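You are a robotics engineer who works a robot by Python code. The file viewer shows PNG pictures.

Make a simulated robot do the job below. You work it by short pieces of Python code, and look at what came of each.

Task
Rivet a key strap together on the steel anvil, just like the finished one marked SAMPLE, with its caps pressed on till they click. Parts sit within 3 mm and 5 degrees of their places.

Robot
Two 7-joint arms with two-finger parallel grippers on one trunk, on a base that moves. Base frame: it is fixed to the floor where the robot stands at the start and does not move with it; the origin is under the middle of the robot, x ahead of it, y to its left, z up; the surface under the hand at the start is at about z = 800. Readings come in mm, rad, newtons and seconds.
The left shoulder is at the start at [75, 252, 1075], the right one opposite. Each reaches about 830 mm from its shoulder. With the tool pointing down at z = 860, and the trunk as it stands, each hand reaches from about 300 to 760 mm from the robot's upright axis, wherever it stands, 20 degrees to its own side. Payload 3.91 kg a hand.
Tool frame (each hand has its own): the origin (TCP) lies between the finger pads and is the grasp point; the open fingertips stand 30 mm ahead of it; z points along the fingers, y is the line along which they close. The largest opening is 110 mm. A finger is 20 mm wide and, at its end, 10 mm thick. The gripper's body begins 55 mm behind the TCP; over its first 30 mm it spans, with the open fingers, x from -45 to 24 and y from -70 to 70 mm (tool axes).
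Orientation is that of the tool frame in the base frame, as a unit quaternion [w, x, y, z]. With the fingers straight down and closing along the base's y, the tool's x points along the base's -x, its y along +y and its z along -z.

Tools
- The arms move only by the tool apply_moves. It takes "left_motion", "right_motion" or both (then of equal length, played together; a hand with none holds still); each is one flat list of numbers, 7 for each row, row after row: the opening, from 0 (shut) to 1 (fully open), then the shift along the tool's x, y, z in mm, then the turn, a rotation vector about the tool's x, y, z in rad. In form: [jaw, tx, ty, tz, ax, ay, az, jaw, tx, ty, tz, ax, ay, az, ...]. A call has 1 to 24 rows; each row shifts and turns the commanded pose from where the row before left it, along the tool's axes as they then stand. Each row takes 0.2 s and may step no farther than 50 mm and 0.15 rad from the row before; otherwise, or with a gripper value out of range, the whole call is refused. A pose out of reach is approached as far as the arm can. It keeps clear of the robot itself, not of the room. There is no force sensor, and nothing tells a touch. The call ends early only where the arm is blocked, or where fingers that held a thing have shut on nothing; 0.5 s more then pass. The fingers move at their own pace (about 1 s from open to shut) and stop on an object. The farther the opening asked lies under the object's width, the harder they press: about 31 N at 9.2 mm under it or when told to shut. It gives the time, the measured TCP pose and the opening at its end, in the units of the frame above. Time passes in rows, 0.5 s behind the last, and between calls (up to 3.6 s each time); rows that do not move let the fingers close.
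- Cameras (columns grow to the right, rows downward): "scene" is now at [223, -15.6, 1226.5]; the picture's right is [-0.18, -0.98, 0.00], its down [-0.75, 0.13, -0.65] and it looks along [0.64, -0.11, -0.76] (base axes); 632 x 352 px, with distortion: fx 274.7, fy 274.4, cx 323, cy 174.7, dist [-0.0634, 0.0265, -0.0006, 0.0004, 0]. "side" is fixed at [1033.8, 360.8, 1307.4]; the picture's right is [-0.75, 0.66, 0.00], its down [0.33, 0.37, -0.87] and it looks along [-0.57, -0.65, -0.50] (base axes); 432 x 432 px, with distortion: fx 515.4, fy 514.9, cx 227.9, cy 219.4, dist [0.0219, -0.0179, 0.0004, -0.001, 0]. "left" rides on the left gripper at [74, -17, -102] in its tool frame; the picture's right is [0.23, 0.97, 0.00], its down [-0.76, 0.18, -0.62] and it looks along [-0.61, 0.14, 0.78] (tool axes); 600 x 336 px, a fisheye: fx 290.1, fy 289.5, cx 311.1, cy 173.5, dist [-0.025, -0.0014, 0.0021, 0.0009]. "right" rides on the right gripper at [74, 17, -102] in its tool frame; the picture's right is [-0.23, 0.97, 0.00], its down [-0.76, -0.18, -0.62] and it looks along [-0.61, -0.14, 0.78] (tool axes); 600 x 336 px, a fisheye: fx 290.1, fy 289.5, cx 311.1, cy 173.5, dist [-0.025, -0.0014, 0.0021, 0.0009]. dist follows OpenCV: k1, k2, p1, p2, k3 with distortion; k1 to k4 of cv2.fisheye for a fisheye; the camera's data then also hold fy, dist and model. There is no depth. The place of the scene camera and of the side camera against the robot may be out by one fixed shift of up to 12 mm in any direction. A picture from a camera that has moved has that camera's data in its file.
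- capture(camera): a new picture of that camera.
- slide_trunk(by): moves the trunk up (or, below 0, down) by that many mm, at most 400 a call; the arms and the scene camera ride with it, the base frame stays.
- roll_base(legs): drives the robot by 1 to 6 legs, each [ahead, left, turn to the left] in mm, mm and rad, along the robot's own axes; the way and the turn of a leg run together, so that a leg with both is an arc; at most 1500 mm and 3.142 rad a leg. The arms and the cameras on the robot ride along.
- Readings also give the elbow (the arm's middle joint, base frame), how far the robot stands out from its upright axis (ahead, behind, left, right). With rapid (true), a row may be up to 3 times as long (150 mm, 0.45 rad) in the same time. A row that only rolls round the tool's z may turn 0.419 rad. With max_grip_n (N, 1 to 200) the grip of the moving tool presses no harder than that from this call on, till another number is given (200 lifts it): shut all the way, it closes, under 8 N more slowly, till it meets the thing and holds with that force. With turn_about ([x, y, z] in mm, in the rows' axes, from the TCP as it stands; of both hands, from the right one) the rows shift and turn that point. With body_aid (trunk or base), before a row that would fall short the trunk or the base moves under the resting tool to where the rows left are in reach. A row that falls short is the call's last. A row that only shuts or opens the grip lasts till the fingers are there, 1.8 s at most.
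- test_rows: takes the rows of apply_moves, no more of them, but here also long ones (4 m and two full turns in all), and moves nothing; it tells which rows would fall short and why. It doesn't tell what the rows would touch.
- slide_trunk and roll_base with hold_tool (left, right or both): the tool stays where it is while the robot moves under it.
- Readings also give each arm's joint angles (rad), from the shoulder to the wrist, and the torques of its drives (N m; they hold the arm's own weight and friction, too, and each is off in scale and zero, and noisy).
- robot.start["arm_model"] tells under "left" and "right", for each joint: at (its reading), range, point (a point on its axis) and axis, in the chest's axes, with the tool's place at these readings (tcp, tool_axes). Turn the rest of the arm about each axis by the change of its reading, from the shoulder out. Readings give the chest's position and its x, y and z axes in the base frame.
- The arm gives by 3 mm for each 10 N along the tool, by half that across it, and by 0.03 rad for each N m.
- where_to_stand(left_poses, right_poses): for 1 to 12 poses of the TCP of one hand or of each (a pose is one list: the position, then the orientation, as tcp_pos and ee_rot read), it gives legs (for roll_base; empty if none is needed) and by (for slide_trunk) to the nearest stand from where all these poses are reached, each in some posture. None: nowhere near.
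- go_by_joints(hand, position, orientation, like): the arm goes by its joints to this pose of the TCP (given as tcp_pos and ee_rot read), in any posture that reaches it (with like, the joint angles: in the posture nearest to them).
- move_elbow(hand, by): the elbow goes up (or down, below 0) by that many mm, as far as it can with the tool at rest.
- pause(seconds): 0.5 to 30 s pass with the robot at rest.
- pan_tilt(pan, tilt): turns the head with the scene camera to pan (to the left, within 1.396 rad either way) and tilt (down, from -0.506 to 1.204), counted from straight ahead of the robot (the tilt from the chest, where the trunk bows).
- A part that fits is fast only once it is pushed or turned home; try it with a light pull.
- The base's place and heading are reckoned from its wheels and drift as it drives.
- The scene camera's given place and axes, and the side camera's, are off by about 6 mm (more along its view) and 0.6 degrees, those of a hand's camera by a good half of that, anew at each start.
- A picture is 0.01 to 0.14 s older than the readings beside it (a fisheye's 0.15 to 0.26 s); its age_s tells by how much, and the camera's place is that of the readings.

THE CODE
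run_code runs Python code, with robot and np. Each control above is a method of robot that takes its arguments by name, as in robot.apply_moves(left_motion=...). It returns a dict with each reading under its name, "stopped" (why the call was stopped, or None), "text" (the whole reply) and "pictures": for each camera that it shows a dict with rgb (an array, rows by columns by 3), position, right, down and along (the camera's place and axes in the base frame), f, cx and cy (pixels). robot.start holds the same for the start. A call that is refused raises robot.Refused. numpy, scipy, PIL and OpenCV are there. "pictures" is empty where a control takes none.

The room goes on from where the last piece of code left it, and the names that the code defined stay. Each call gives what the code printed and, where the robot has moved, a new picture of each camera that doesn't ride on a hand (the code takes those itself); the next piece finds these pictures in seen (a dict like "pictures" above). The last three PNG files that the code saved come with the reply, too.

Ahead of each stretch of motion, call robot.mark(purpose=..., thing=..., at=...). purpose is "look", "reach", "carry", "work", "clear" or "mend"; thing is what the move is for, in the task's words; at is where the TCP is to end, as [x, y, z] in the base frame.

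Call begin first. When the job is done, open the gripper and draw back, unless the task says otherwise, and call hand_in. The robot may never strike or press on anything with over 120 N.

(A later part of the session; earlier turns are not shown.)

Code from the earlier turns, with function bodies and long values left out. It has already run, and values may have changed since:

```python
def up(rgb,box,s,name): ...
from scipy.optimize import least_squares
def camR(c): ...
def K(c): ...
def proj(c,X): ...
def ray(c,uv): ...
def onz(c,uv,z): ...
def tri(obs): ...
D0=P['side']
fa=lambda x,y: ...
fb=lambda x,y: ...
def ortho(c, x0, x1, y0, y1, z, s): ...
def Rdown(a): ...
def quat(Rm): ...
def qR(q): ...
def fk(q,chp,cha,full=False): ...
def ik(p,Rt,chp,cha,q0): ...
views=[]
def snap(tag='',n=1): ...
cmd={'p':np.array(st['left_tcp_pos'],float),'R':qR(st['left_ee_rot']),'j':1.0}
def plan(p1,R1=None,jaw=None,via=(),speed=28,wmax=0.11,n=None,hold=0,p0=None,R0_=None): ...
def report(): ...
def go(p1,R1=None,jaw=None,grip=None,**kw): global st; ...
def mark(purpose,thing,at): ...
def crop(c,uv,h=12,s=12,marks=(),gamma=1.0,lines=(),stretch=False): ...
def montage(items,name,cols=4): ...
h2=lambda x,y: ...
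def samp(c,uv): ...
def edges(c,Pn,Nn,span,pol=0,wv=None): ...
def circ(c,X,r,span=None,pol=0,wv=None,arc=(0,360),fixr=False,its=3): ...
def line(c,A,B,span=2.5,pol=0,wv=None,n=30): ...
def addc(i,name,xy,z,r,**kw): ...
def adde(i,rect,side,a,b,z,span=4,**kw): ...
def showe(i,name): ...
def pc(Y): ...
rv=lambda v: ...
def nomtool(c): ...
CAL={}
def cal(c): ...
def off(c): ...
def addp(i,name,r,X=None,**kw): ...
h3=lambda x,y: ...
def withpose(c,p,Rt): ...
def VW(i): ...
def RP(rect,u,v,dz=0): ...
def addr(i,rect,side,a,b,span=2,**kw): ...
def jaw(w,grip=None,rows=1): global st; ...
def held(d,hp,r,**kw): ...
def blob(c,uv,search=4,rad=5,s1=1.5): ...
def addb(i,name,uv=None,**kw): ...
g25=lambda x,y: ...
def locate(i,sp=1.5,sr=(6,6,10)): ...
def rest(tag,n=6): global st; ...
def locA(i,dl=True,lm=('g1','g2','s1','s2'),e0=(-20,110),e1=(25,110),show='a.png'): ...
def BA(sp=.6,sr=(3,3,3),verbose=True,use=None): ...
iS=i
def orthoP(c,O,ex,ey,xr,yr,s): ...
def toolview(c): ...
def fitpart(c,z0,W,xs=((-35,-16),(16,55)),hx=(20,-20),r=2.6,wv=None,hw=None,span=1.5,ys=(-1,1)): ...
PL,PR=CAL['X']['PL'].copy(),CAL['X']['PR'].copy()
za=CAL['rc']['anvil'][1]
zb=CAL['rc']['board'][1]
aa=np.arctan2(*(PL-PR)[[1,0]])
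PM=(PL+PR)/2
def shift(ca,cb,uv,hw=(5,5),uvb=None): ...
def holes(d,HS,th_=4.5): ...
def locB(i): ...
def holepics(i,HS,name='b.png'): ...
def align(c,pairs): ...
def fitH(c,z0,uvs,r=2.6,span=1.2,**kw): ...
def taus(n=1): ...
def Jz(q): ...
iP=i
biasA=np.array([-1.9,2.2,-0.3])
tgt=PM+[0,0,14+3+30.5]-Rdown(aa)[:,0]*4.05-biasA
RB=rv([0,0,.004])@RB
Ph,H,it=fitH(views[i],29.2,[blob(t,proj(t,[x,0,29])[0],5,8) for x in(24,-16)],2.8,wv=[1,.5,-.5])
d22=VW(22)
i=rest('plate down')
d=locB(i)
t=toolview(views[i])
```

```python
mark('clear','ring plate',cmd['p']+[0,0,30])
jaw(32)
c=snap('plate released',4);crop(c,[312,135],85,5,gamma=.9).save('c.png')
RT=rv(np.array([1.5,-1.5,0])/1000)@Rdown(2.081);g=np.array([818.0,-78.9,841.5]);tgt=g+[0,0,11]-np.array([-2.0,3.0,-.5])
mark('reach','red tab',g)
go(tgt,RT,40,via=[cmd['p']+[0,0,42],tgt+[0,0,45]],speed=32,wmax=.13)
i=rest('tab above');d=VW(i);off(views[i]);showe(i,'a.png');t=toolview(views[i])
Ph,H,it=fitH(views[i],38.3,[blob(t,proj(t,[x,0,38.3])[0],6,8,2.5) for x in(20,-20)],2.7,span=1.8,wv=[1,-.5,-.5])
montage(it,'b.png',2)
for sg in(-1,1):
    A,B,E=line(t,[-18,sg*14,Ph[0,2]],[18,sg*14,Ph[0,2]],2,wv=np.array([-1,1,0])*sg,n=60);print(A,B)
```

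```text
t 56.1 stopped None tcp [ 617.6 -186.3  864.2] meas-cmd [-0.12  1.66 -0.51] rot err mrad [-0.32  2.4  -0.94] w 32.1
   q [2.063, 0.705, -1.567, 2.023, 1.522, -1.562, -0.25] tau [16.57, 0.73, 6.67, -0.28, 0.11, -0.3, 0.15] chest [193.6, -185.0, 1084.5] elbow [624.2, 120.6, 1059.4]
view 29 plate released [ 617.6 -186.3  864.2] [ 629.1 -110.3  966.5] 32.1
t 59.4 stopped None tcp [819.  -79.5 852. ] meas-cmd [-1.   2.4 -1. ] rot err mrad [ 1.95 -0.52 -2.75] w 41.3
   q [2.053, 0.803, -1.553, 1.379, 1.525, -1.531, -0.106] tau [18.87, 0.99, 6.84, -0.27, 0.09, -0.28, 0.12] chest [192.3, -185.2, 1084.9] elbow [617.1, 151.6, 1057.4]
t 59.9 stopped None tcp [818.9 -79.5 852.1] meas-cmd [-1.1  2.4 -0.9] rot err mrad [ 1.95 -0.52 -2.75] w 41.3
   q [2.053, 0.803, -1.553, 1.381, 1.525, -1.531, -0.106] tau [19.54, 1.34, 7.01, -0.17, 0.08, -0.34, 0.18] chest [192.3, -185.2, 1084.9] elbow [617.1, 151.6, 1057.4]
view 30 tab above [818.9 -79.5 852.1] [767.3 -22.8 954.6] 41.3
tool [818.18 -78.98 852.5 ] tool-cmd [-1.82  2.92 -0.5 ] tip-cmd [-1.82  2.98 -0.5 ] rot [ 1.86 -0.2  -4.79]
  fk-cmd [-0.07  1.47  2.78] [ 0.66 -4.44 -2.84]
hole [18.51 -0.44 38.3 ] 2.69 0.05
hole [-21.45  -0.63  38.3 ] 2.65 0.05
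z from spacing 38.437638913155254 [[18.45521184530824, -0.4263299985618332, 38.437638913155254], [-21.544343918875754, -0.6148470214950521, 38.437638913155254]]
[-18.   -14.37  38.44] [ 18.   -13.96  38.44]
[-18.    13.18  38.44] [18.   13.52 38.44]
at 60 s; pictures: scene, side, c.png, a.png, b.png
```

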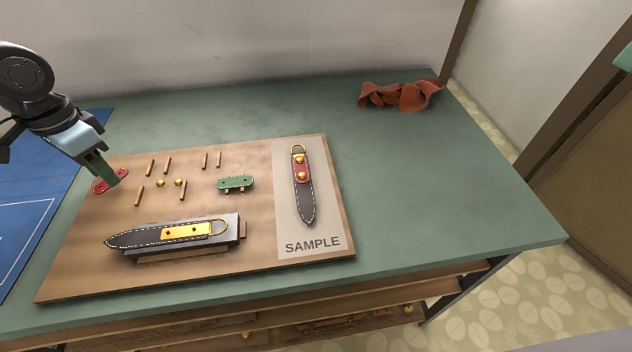

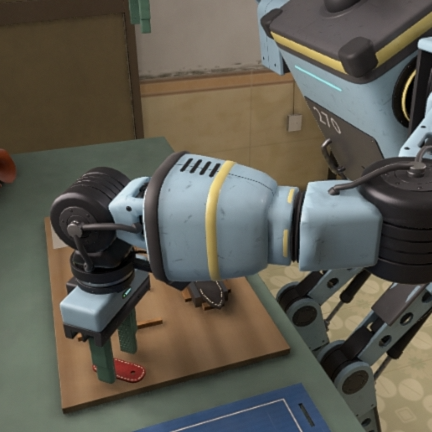

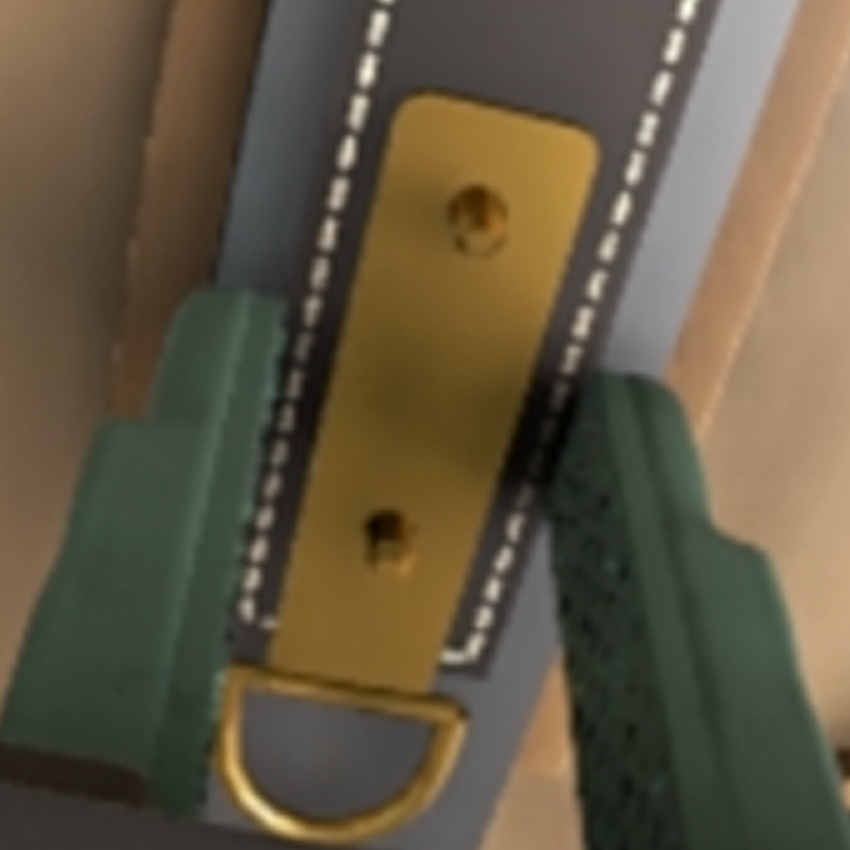

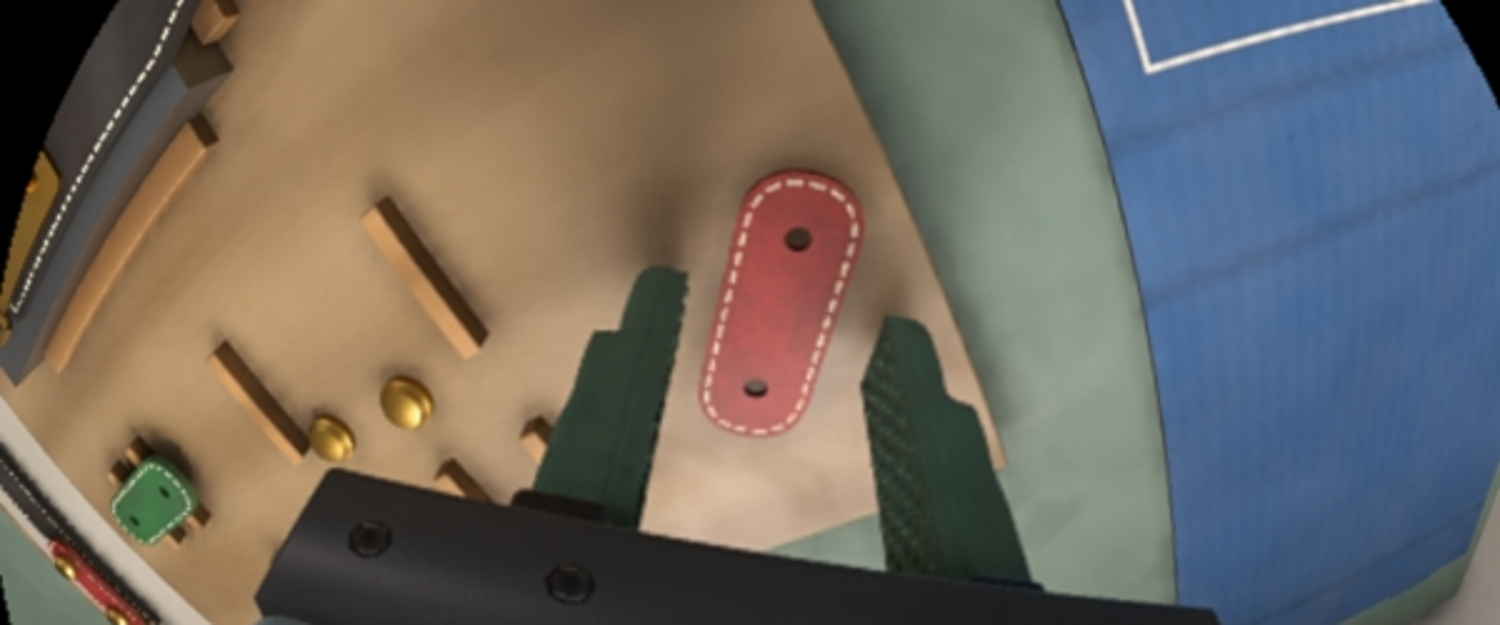

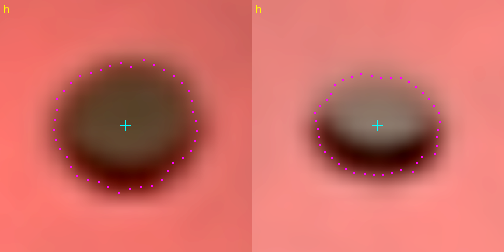

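```python
iT0=i
R1=rv(np.array([-2.5,1.5,0])/1000)@cmd['R']@rv([0,0,.006]);lat=cmd['R']@[-1.5,-.5,0];lat[2]=0
go(cmd['p']+lat+[0,0,-10.7],R1,35,n=4)
jaw(0,20)
i=rest('tab gripped');off(views[i]);t=toolview(views[i]);iT=i
Ph,H,it=fitH(views[i],27.7,[blob(t,proj(t,[x,0,27.7])[0],5,8,2.5) for x in(20,-20)],2.7,span=1.8,wv=[1,-.5,-.5])
crop(t,[312,125],75,6,gamma=.9).save('b.png')
```

```text
t 61.0 stopped None tcp [819.5 -81.5 842.6] meas-cmd [-0.8   1.95  0.3 ] rot err mrad [ 5.46 -0.31  3.25] w 34.8
   q [2.033, 0.794, -1.555, 1.368, 1.517, -1.517, -0.11] tau [18.85, 0.34, 6.57, -0.67, 0.11, -0.13, 0.16] chest [192.1, -185.1, 1085.0] elbow [618.1, 149.3, 1052.3]
t 61.8 stopped None tcp [819.5 -81.7 842.5] meas-cmd [-0.8   1.75  0.2 ] rot err mrad [2.02 1.72 3.24] w 26.3
   q [2.033, 0.794, -1.553, 1.368, 1.518, -1.515, -0.112] tau [17.51, 1.46, 5.68, -0.26, 0.22, -0.25, 0.17] chest [192.1, -185.2, 1085.0] elbow [618.1, 149.3, 1052.3]
t 62.4 stopped None tcp [819.5 -81.7 842.5] meas-cmd [-0.8   1.75  0.2 ] rot err mrad [2.02 1.72 3.24] w 26.3
   q [2.033, 0.794, -1.553, 1.368, 1.518, -1.515, -0.112] tau [17.98, 1.28, 5.9, -0.02, 0.2, -0.28, 0.18] chest [192.1, -185.2, 1084.9] elbow [618.1, 149.3, 1052.3]
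view 31 tab gripped [819.5 -81.7 842.5] [767.9 -23.9 945.7] 26.3
tool [818.55 -80.21 843.56] tool-cmd [-1.75  3.24  1.26] tip-cmd [-1.76  3.33  1.26] rot [2.99 0.52 1.2 ]
  fk-cmd [0.18 0.97 2.74] [ 1.72 -2.2   0.77]
hole [20.23 -0.05 27.7 ] 2.61 0.07
hole [-19.84   0.02  27.7 ] 2.55 0.07
z from spacing 27.470300547409565 [[20.32239761302931, -0.0819954246576664, 27.470300547409565], [-19.677535918064024, -0.009074178670079647, 27.470300547409565]]
at 62 s; pictures: scene, side, b.png
```

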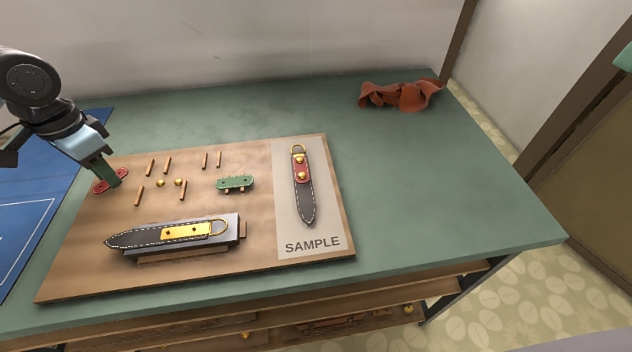

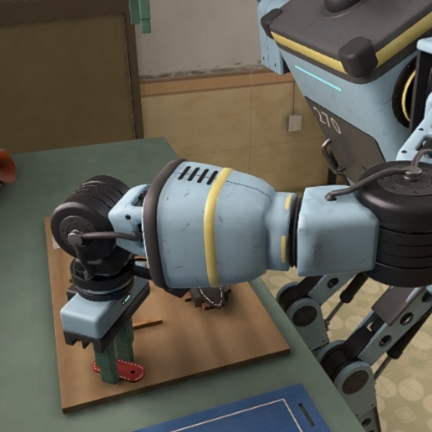

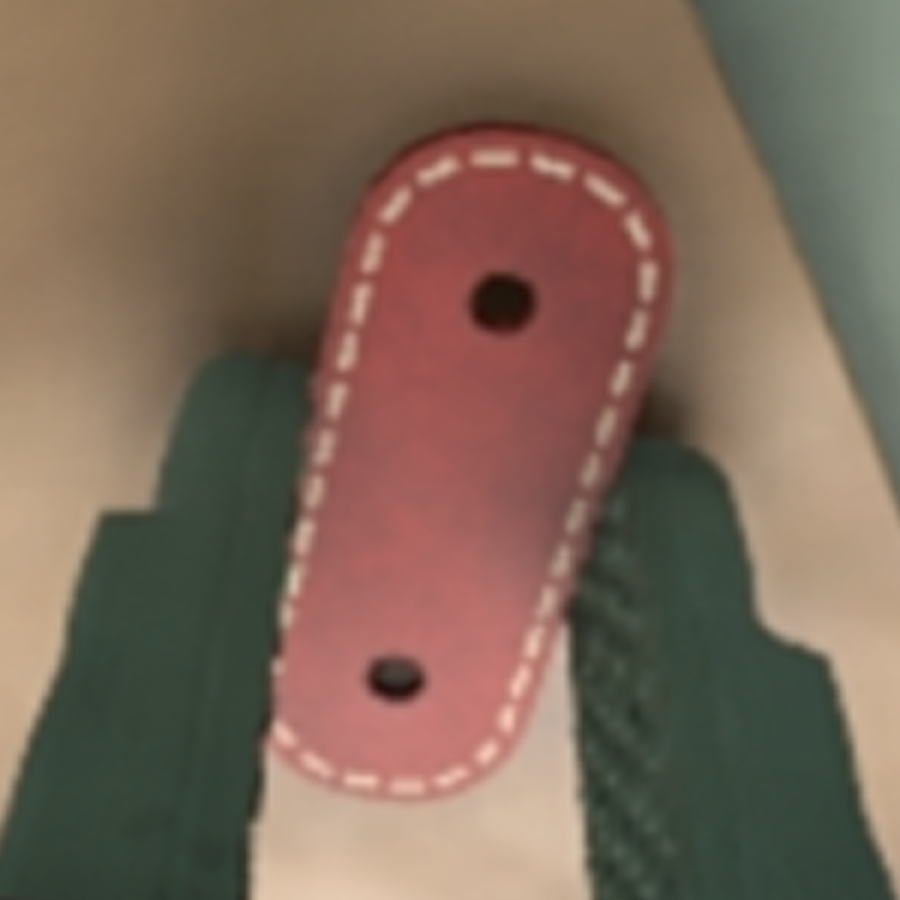

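```python
HT=Ph.copy();biasA=np.array([-1.6,2.5,-0.1]);aim=np.array([-.35,.4,0])
RB=rv(np.array([-1.5,-3,0])/1000)@RB
tgt=PM+aim+[0,0,14+2.5+30.6]-Rdown(aa)[:,0]*.3-biasA
mark('carry','red tab',tgt-[0,0,11])
go(tgt,RB,via=[cmd['p']+[0,0,60],tgt+[0,0,26]],speed=28,wmax=.12)
i=rest('tab hover');t=toolview(views[i]);d=locB(i)
for X in([32,0,27.5],[-32,0,27.5]):print(shift(views[iT],views[i],proj(t,X)[0],(8,2.5)))
Ph,H,it=fitH(views[i],27.5,[proj(t,h)[0] for h in HT],2.6,wv=[1,-.5,-.5])
m,yaw=holes(d,HT,3);holes(d,Ph,3)
montage(it,'c.png',2);showe(i,'a.png')
```

```text
t 65.9 stopped None tcp [ 618.5 -182.5  875.4] meas-cmd [-0.39  1.77 -0.71] rot err mrad [ 2.91 -0.69  3.49] w 26.3
   q [2.098, 0.716, -1.567, 2.033, 1.548, -1.573, -0.243] tau [16.28, 0.9, 6.5, -0.89, 0.1, -0.26, 0.23] chest [192.3, -185.2, 1085.0] elbow [625.4, 125.2, 1068.4]
t 66.4 stopped None tcp [ 618.4 -182.5  875.3] meas-cmd [-0.49  1.77 -0.81] rot err mrad [4.56 0.44 5.14] w 26.3
   q [2.098, 0.716, -1.567, 2.033, 1.548, -1.573, -0.241] tau [16.52, -0.06, 6.97, -0.44, 0.13, -0.32, 0.19] chest [192.3, -185.2, 1085.0] elbow [625.4, 125.2, 1068.4]
view 32 tab hover [ 618.4 -182.5  875.3] [ 627.3 -108.   977.1] 26.3
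edge 32 board 0 [ 0.81 -0.31  0.  ] [ 0.45 -0.18  0.  ] 29
edge 32 anvil 0 [ 0.5 -0.2  0. ] [ 0.36 -0.14  0.  ] 29
loc 32 [-0.22  0.81  0.73 -1.53 -0.17 -1.15] {'prior': 0.8, 'g1': 0.3, 'r2': 0.1, 'r3': 0.2, ('board', 0, 0): 0.8, ('anvil', 0, 1): 1.4}
  p [ 616.56 -182.01  875.55] p-cmd [-2.34  2.27 -0.56] rot [ 0.87 -0.98  4.17]
edge 32 board 1 [ 0.4  -0.16  0.  ] [ 0.85 -0.33  0.  ] 30
loc 32 [-0.14  0.58  0.79 -0.52  1.62 -0.45] {'prior': 0.7, 'g1': 0.4, 'r2': 0.3, 'r3': 0.6, ('board', 0, 0): 1.0, ('anvil', 0, 1): 1.5, ('board', 1, 2): 0.8}
  p [ 616.64 -182.23  875.61] p-cmd [-2.26  2.04 -0.51] rot [1.89 0.81 4.87]
(array([-0.01,  0.  ]), 0.11)
(array([-0.  , -0.05]), 0.36)
hole [20.29  0.05 27.5 ] 2.64 0.08
hole [-19.61   0.1   27.5 ] 2.55 0.06
z from spacing 27.83283018401606 [[20.146655415410002, 0.09854796558041201, 27.83283018401606], [-19.853320747230242, 0.14221704174221728, 27.83283018401606]]
hole-post [array([-1.17,  0.18, 16.39]), array([-0.88, -0.05, 16.22])] yaw mrad 8.7
hole-post [array([-1.06, -0.05, 16.02]), array([-0.8 , -0.26, 15.86])] yaw mrad 8.0
at 66 s; pictures: scene, side, c.png, a.png
```

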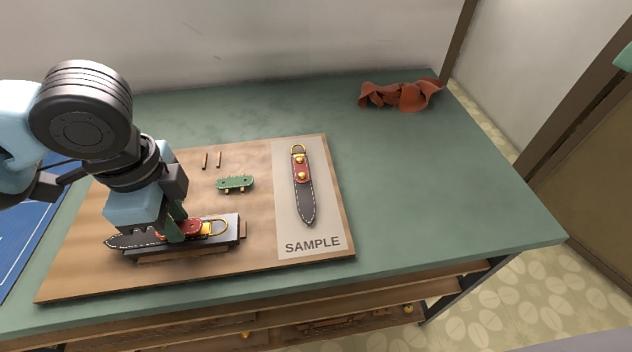

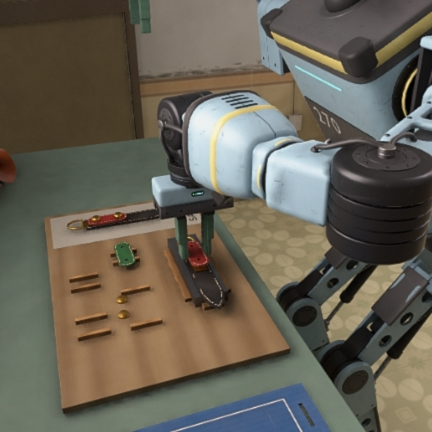

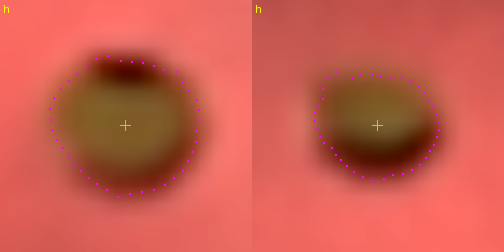

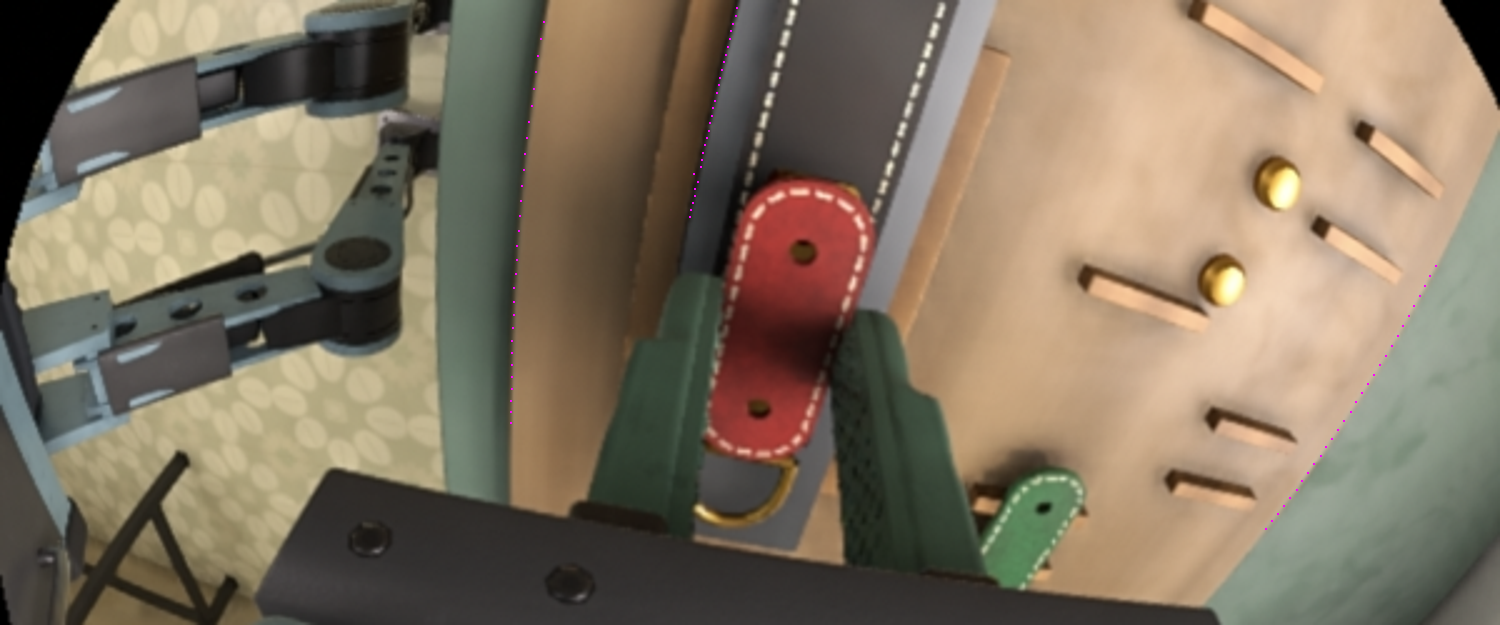

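```python
HT=(HT+Ph)/2
go(cmd['p']+[.6,.25,-4.2],rv([0,0,-.007])@cmd['R'],via=[cmd['p']+[.6,.25,-1]],n=4)
i=rest('tab tips');d=locB(i);m,yaw=holes(d,HT,3);holepics(i,HT)
for X in([32,0,27.5],[-32,0,27.5]):print(shift(views[iT],views[i],proj(t,X)[0],(8,2.5)))
```

```text
t 67.4 stopped None tcp [ 618.2 -183.1  871.4] meas-cmd [-1.29  0.92 -0.51] rot err mrad [ 1.26 -1.81  3.27] w 26.3
   q [2.089, 0.716, -1.571, 2.033, 1.538, -1.566, -0.251] tau [15.97, 0.26, 6.41, -0.59, 0.0, -0.33, 0.22] chest [192.3, -185.2, 1085.0] elbow [624.7, 125.9, 1066.6]
t 67.9 stopped None tcp [ 618.2 -183.1  871.4] meas-cmd [-1.29  0.92 -0.51] rot err mrad [1.79 0.96 3.28] w 26.3
   q [2.089, 0.716, -1.571, 2.033, 1.538, -1.566, -0.251] tau [16.78, 0.68, 6.98, -0.28, 0.09, -0.29, 0.17] chest [192.3, -185.2, 1085.0] elbow [624.7, 125.9, 1066.6]
view 33 tab tips [ 618.2 -183.1  871.4] [ 627.7 -107.8  974. ] 26.3
edge 33 board 0 [ 0.3  -0.12  0.  ] [ 0.07 -0.03  0.  ] 30
edge 33 anvil 0 [ 0.24 -0.09  0.  ] [ 0.06 -0.03  0.  ] 29
loc 33 [ 0.02  0.53 -0.39 -0.3   1.84 -1.68] {'prior': 0.6, 'g1': 0.2, 'r2': 0.1, 'r3': 0.2, ('board', 0, 0): 1.4, ('anvil', 0, 1): 1.0}
  p [ 616.84 -182.04  871.34] p-cmd [-2.65  1.98 -0.58] rot [ 1.74 -0.94  3.28]
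edge 33 board 1 [ 0.42 -0.16  0.  ] [ 0.83 -0.32  0.  ] 30
loc 33 [ 0.09  0.32 -0.34  0.59  3.54 -1.02] {'prior': 0.7, 'g1': 0.3, 'r2': 0.3, 'r3': 0.5, ('board', 0, 0): 1.4, ('anvil', 0, 1): 1.1, ('board', 1, 2): 0.8}
  p [ 616.91 -182.25  871.39] p-cmd [-2.58  1.77 -0.52] rot [2.63 0.75 3.94]
hole-post [array([-0.69,  0.01, 12.  ]), array([-0.71, -0.09, 11.81])] yaw mrad 0.4
(array([-0.01,  0.  ]), 0.11)
(array([ 0.08, -0.09]), 0.41)
at 68 s; pictures: scene, side, b.png
```

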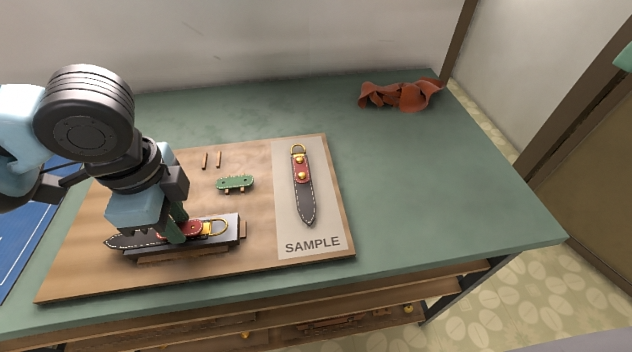

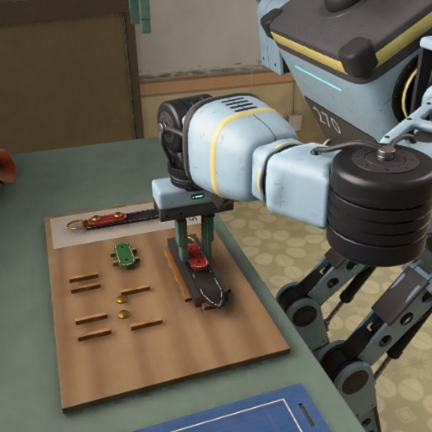

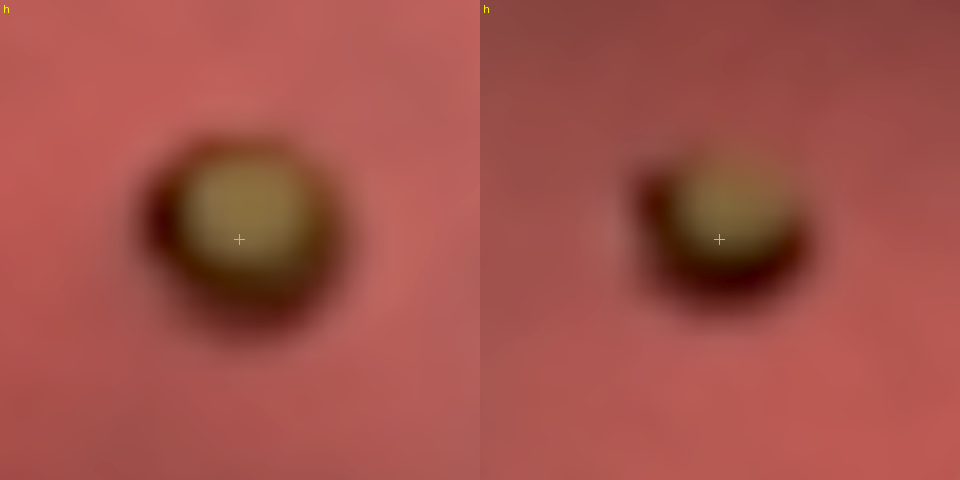

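```python
go(cmd['p']+[.35,.2,-5.9],n=4)
i=rest('tab down');d=locB(i);m,yaw=holes(d,HT,3);holepics(i,HT)
for X in([32,0,27.5],[-32,0,27.5]):print(shift(views[iT],views[i],proj(t,X)[0],(8,2.5)))
crop(d,[312,135],85,6,gamma=.9).save('a.png')
v=VW(30);s=VW(iS)
montage([(crop(v,g25(407,402),16,13,gamma=.8),'cap L'),(crop(v,g25(332,438),16,13,gamma=.8),'cap R'),(crop(VW(22),g25(1305,206),16,13,gamma=.8),'cap L'),(crop(s,h2(*h3(981,186)),18,11.5,gamma=.8),'sample'),(crop(s,h2(*h3(1147,255)),18,11.5,gamma=.8),'sample'),(crop(D0,fb(468,671),9,23,gamma=.8),'side')],'c.png',3)
```

```text
t 68.9 stopped None tcp [ 618.4 -183.   865.8] meas-cmd [-1.44  0.82 -0.21] rot err mrad [1.79 0.96 3.28] w 26.3
   q [2.08, 0.717, -1.576, 2.032, 1.525, -1.559, -0.255] tau [16.14, 1.25, 6.58, -0.09, 0.04, -0.24, 0.13] chest [192.3, -185.2, 1085.0] elbow [625.9, 126.7, 1062.6]
t 69.5 stopped None tcp [ 618.4 -182.9  865.9] meas-cmd [-1.44  0.92 -0.11] rot err mrad [1.79 0.96 3.28] w 26.3
   q [2.08, 0.717, -1.576, 2.032, 1.525, -1.559, -0.255] tau [16.74, 1.07, 6.64, -0.18, 0.13, -0.29, 0.19] chest [192.3, -185.2, 1085.0] elbow [625.9, 126.7, 1062.6]
view 34 tab down [ 618.4 -182.9  865.9] [ 629.4 -106.1  967.5] 26.3
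edge 34 board 0 [ 0.66 -0.26  0.  ] [ 0.73 -0.28  0.  ] 30
edge 34 anvil 0 [ 0.67 -0.26  0.  ] [ 0.57 -0.22  0.  ] 30
loc 34 [-0.87 -0.37  0.47 -0.19 -1.03 -0.09] {'prior': 0.7, 'g1': 0.1, 'r2': 0.4, 'r3': 0.3, ('board', 0, 0): 0.9, ('anvil', 0, 1): 1.0}
  p [ 617.31 -181.25  865.74] p-cmd [-2.53  2.57 -0.27] rot [ 1.58 -1.73  3.17]
edge 34 board 1 [ 0.6  -0.24  0.  ] [ 1.07 -0.42  0.  ] 30
loc 34 [-0.8  -0.65  0.53  1.03  1.14  0.79] {'prior': 0.8, 'g1': 0.4, 'r2': 0.2, 'r3': 1.0, ('board', 0, 0): 0.9, ('anvil', 0, 1): 1.1, ('board', 1, 2): 0.9}
  p [ 617.38 -181.53  865.8 ] p-cmd [-2.46  2.29 -0.21] rot [2.8  0.45 4.05]
hole-post [array([-0.21,  0.74,  6.42]), array([-0.23,  0.63,  6.22])] yaw mrad 0.5
(array([-0.01, -0.01]), 0.1)
(array([ 0.05, -0.05]), 0.31)
at 70 s; pictures: scene, side, b.png, a.png, c.png
```

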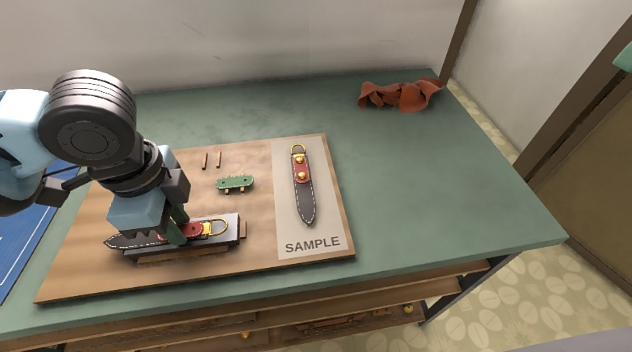

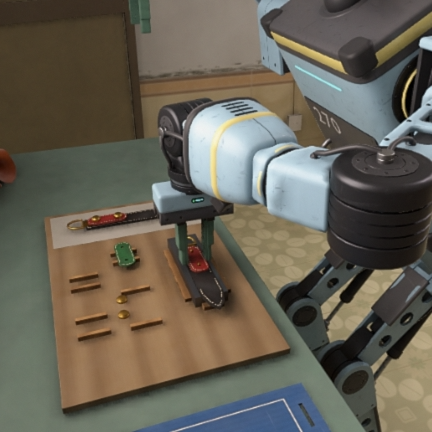

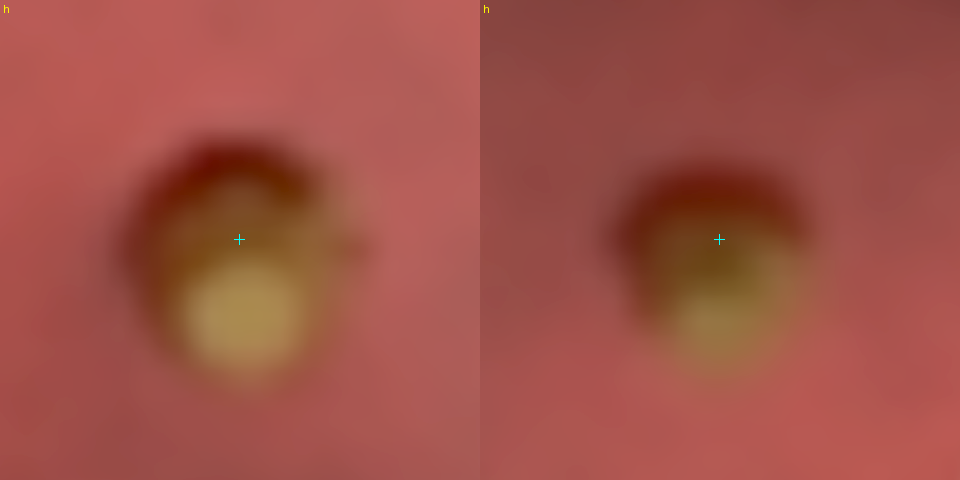

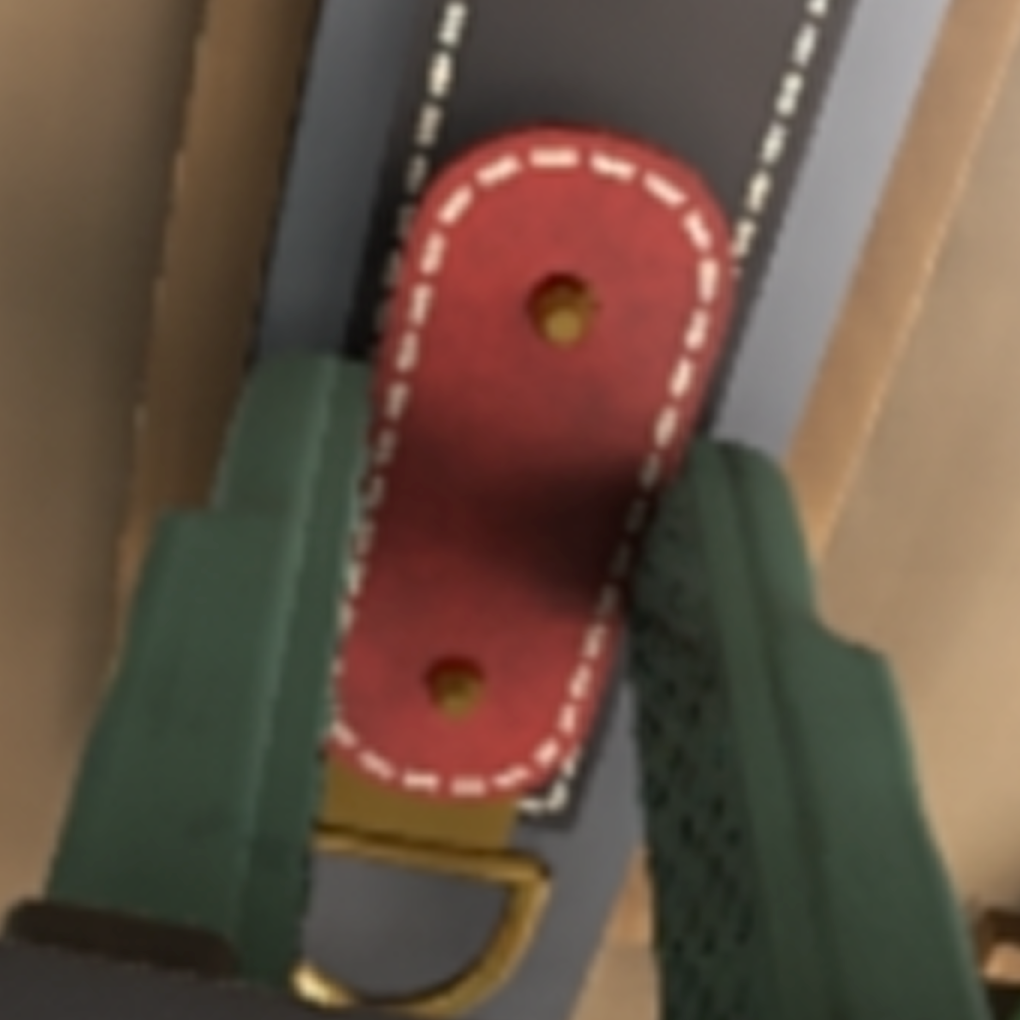

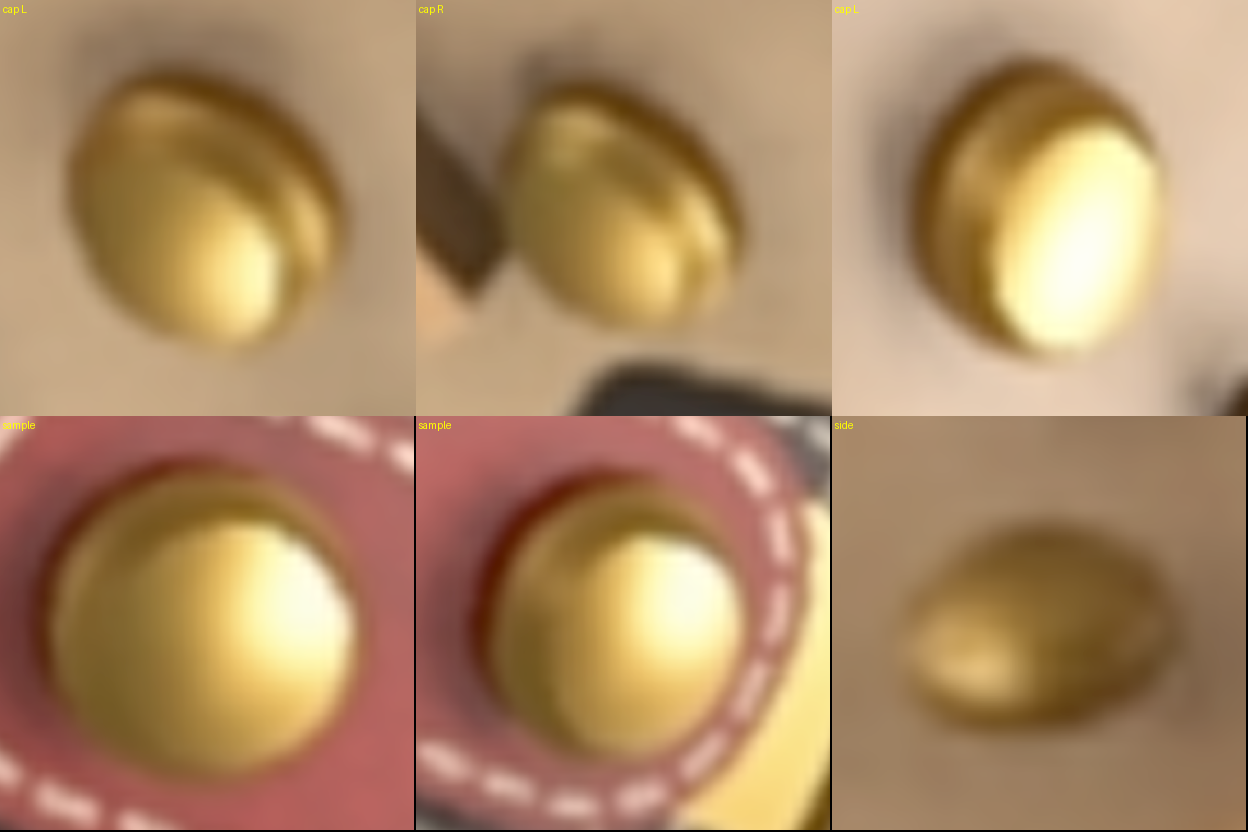

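```python
mark('clear','red tab',cmd['p']+[0,0,30])
jaw(36)
i=rest('tab released');iD=i
it=[addb(i,n,rad=7) for n in('r2','r3')];addr(i,'board',0,-15,110,3);addr(i,'anvil',0,80,120,2.5);addr(i,'anvil',1,80,120,2.5);locate(i);addr(i,'board',1,0,120,2.5);d=locate(i)
for X in([32,0,27.5],[-32,0,27.5]):print(shift(views[iT],views[i],proj(t,X)[0],(8,2.5)))
it=[]
for P_ in(PL,PR):
    X,rr,E,e=circ(d,np.r_[(P_+aim)[:2],za+13.3],1.4,span=.8,wv=[0,-1,0]);print('tip',X-P_,rr);uv=proj(d,X)[0];it.append((crop(d,uv,10,14,[uv],.8,[proj(d,E)]),'tip'))
    X,rr,E,e=circ(d,np.r_[(P_+aim)[:2],za+8.6],2.6,span=1.,wv=[1,0,0],arc=(-20,160),fixr=True);print('hole',X-P_,rr)
from scipy.spatial import ConvexHull
def capsil(c,X,R,h0,H,Rc=np.eye(3)):
    an=np.linspace(0,2*np.pi,48,endpoint=False);hh=H-h0;Rs=(R*R+hh*hh)/(2*hh);rs=np.linspace(R,0,9);prof=[(R,0)]+[(r,H-Rs+np.sqrt(Rs*Rs-r*r)) for r in rs]
    return proj(c,np.concatenate([np.c_[r*np.cos(an),r*np.sin(an),z+0*an] for r,z in prof])@Rc.T+X)
def capedges(c,X,shape,Rc=np.eye(3),wv=(0,0,1),span=2.5,arcs=((0,360),)):
    S=capsil(c,X,*shape,Rc);an=np.radians(np.concatenate([np.arange(a,b,9.) for a,b in arcs]));N=np.c_[np.cos(an),np.sin(an)];Pn=S[(S@N.T).argmax(0)]
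    tt=np.linspace(-span,span,51);I=samp(c,Pn[:,None]+tt[None,:,None]*N[:,None]);g=np.gradient(I,tt,axis=1)@np.array(wv,float);k=g.argmax(1)
    return Pn+tt[k][:,None]*N,N,np.clip(g.max(1)/np.median(g.max(1)),0,1)*((k>0)&(k<50))
def capres(c,X,shape,E,N,w,Rc=np.eye(3)): return w*((capsil(c,X,*shape,Rc)@N.T).max(0)-(E*N).sum(1))
x=np.r_[CAL['X']['cL'][:2],CAL['X']['cR'][:2],8.3,1.5,6,zb];vs=[VW(j) for j in(1,2,3,4,9,16,22,34)]
for k in range(2):
    D=[(c,m,capedges(c,np.r_[x[2*m:2*m+2],x[7]],x[4:7])) for c in vs for m in(0,1)]
    s=least_squares(lambda x:np.concatenate([capres(c,np.r_[x[2*m:2*m+2],x[7]],x[4:7],*e) for c,m,e in D]+[[(x[7]-zb)*3]]),x,loss='soft_l1',f_scale=.3,diff_step=1e-5);x=s.x;print(x,np.median(np.abs(s.fun)))
CS=x[4:7];cL=np.r_[x[:2],x[7]];cR=np.r_[x[2:4],x[7]]
for c,m,e in D[6:12]:it.append((crop(c,e[0].mean(0),17,8.2,lines=[e[0]]),'c'))
montage(it,'b.png');crop(d,[312,135],85,6,gamma=.9).save('a.png')
```

```text
t 70.7 stopped None tcp [ 618.4 -182.9  865.9] meas-cmd [-1.44  0.92 -0.11] rot err mrad [ 1.26 -1.81  3.27] w 36.2
   q [2.08, 0.717, -1.576, 2.032, 1.525, -1.559, -0.255] tau [16.14, 0.77, 6.71, -0.32, 0.09, -0.32, 0.21] chest [192.3, -185.2, 1085.0] elbow [625.9, 126.7, 1062.6]
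t 71.2 stopped None tcp [ 618.4 -182.9  865.9] meas-cmd [-1.44  0.92 -0.11] rot err mrad [1.79 0.96 3.28] w 36.2
   q [2.08, 0.717, -1.576, 2.032, 1.525, -1.559, -0.255] tau [16.42, 0.85, 6.51, -0.24, 0.08, -0.31, 0.17] chest [192.3, -185.2, 1085.0] elbow [625.9, 126.7, 1062.6]
view 35 tab released [ 618.4 -182.9  865.9] [ 629.4 -106.1  967.6] 36.2
edge 35 board 0 [ 0.66 -0.26  0.  ] [ 0.69 -0.27  0.  ] 30
edge 35 anvil 0 [ 0.62 -0.24  0.  ] [ 0.56 -0.22  0.  ] 30
edge 35 anvil 1 [ 0.46 -0.18  0.  ] [ 0.47 -0.19  0.  ] 30
loc 35 [-0.86 -0.35  0.31  0.83 -1.12 -0.73] {'prior': 0.7, 'r2': 0.3, 'r3': 0.3, ('board', 0, 0): 0.9, ('anvil', 0, 1): 0.8, ('anvil', 1, 2): 0.6}
  p [ 617.31 -181.23  865.68] p-cmd [-2.53  2.6  -0.33] rot [ 2.59 -1.81  2.41]
edge 35 board 1 [ 0.23 -0.09  0.  ] [ 0.84 -0.33  0.  ] 30
loc 35 [-0.82 -0.43  0.26  1.85 -0.14 -0.69] {'prior': 0.7, 'r2': 0.0, 'r3': 0.8, ('board', 0, 0): 0.9, ('anvil', 0, 1): 0.8, ('anvil', 1, 2): 0.6, ('board', 1, 3): 0.9}
  p [ 617.35 -181.3   865.63] p-cmd [-2.49  2.52 -0.39] rot [ 3.61 -0.83  2.46]
(array([-0.04, -0.29]), 0.22)
(array([ 0.38, -0.12]), 0.78)
tip [-0.2   0.81 13.4 ] 1.3911738950064776
hole [-0.25  0.99  8.7 ] 2.6003448637470687
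tip [-0.14  0.75 13.36] 1.2340302874243103
hole [-0.22  0.81  8.66] 2.600394259411777
[ 759.9  -164.6   744.66 -195.47    7.73    3.25    6.04  811.55] 0.142536647989715
[ 759.94 -164.62  744.7  -195.49    7.77    4.29    6.04  811.57] 0.1594937313706916
at 71 s; pictures: scene, side, b.png, a.png
```

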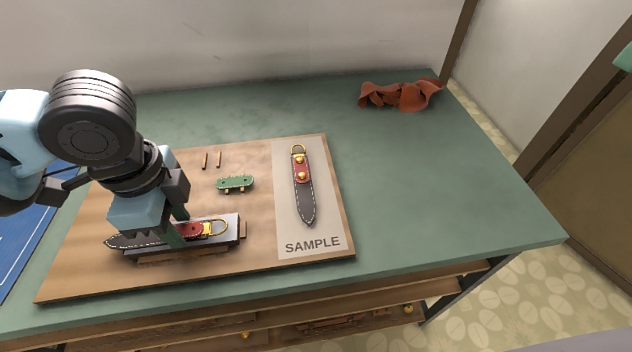

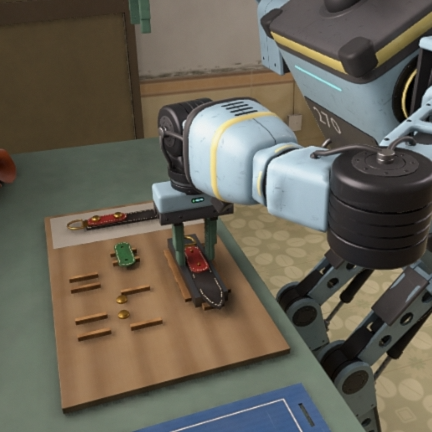

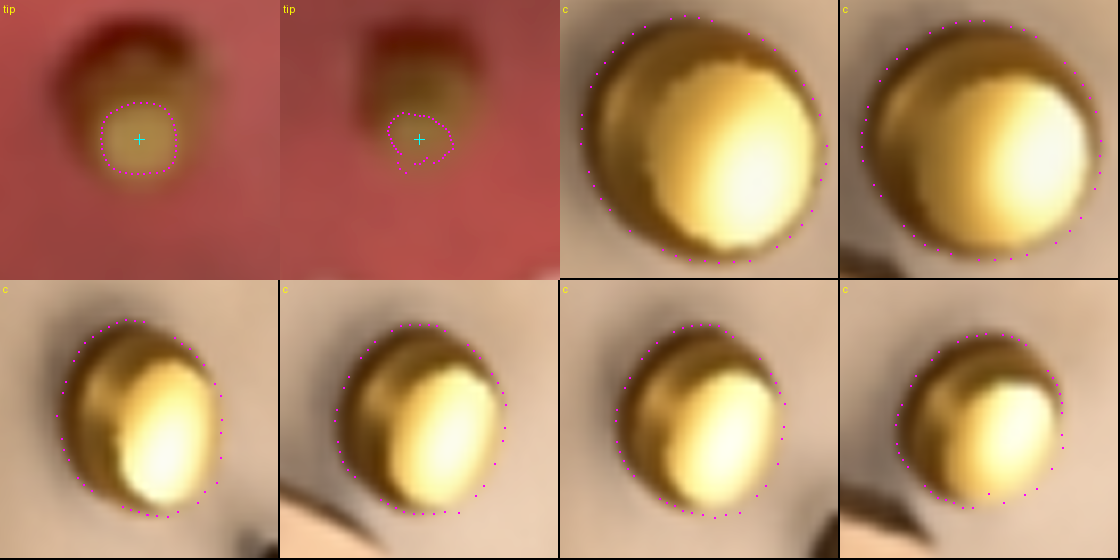

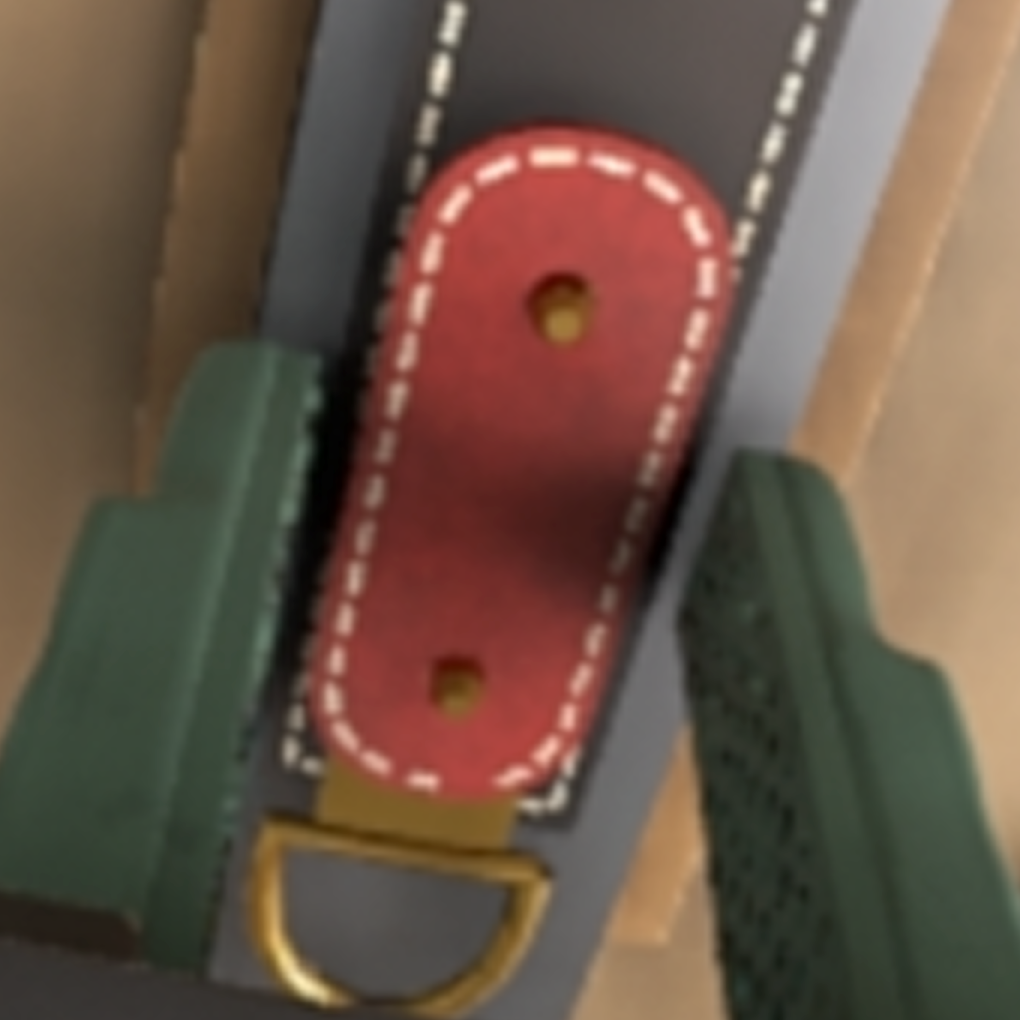

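```python
RC=rv(np.array([0,0,-2.])/1000)@Rdown(aa)
g=np.r_[cR[:2],841.3]+Rdown(aa)[:,0]*2.8;tgt=g+[0,0,13]-np.array([-2.0,2.5,-.5])
mark('reach','rivet cap',g)
go(tgt,RC,27,via=[cmd['p']+[0,0,40],tgt+[0,0,42]],speed=28)
i=rest('cap above');d=VW(i);off(views[i]);showe(i,'a.png');t=toolview(views[i])
def fitcap(c,X,Rc=np.eye(3),free=False,**kw):
    X=np.array(X,float)
    for k in range(3):
        e=capedges(c,X,CS,Rc,span=4 if k==0 else 2,**kw)
        s=least_squares(lambda x:capres(c,X+np.r_[x[:2],x[2] if free else 0],CS,*e,Rc),[.01]*(3 if free else 2),loss='soft_l1',f_scale=.3);X=X+np.r_[s.x[:2],s.x[2] if free else 0]
    print('cap',X,'res',np.median(np.abs(s.fun)),np.mean(s.fun));S=capsil(c,X,*CS,Rc)
    return X,(crop(c,S.mean(0),26,9,S[ConvexHull(S).vertices][::4],.9,[e[0]]),'cap')
X,im=fitcap(d,cR);X2,im2=fitcap(d,cL);print(X-cR,X2-cL,d['Rt'].T@(X-d['p']))
montage([im,im2],'b.png',2)
```

```text
t 73.6 stopped None tcp [ 746.4 -194.5  853. ] meas-cmd [-1.33  0.88 -1.8 ] rot err mrad [ 1.65  1.12 -2.5 ] w 27.3
   q [2.054, 0.614, -1.559, 1.525, 1.517, -1.543, -0.66] tau [19.49, 1.27, 7.02, 0.05, 0.05, -0.16, 0.21] chest [192.3, -185.2, 1085.0] elbow [630.7, 90.7, 1054.8]
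t 74.1 stopped None tcp [ 746.3 -194.5  853.1] meas-cmd [-1.43  0.88 -1.7 ] rot err mrad [ 1.65  1.12 -2.5 ] w 27.3
   q [2.054, 0.614, -1.559, 1.525, 1.517, -1.543, -0.658] tau [19.74, 1.2, 6.93, -0.36, 0.13, -0.32, 0.17] chest [192.3, -185.2, 1085.0] elbow [630.7, 90.7, 1054.8]
view 36 cap above [ 746.3 -194.5  853.1] [ 757.4 -118.1  955.7] 27.3
tool [ 745.93 -193.04  853.62] tool-cmd [-1.8   2.34 -1.18] tip-cmd [-1.8   2.37 -1.18] rot [ 1.1  -0.04 -0.22]
  fk-cmd [-1.22  0.46  1.32] [ 0.88 -1.33 -0.2 ]
cap [ 745.46 -195.66  811.57] res 0.2985267206371618 0.08391252059426384
cap [ 760.58 -164.77  811.57] res 0.1590903022641612 -0.11077538263520077
[ 0.76 -0.17  0.  ] [ 0.64 -0.15  0.  ] [-2.65  0.55 42.04]
at 74 s; pictures: scene, side, a.png, b.png
```

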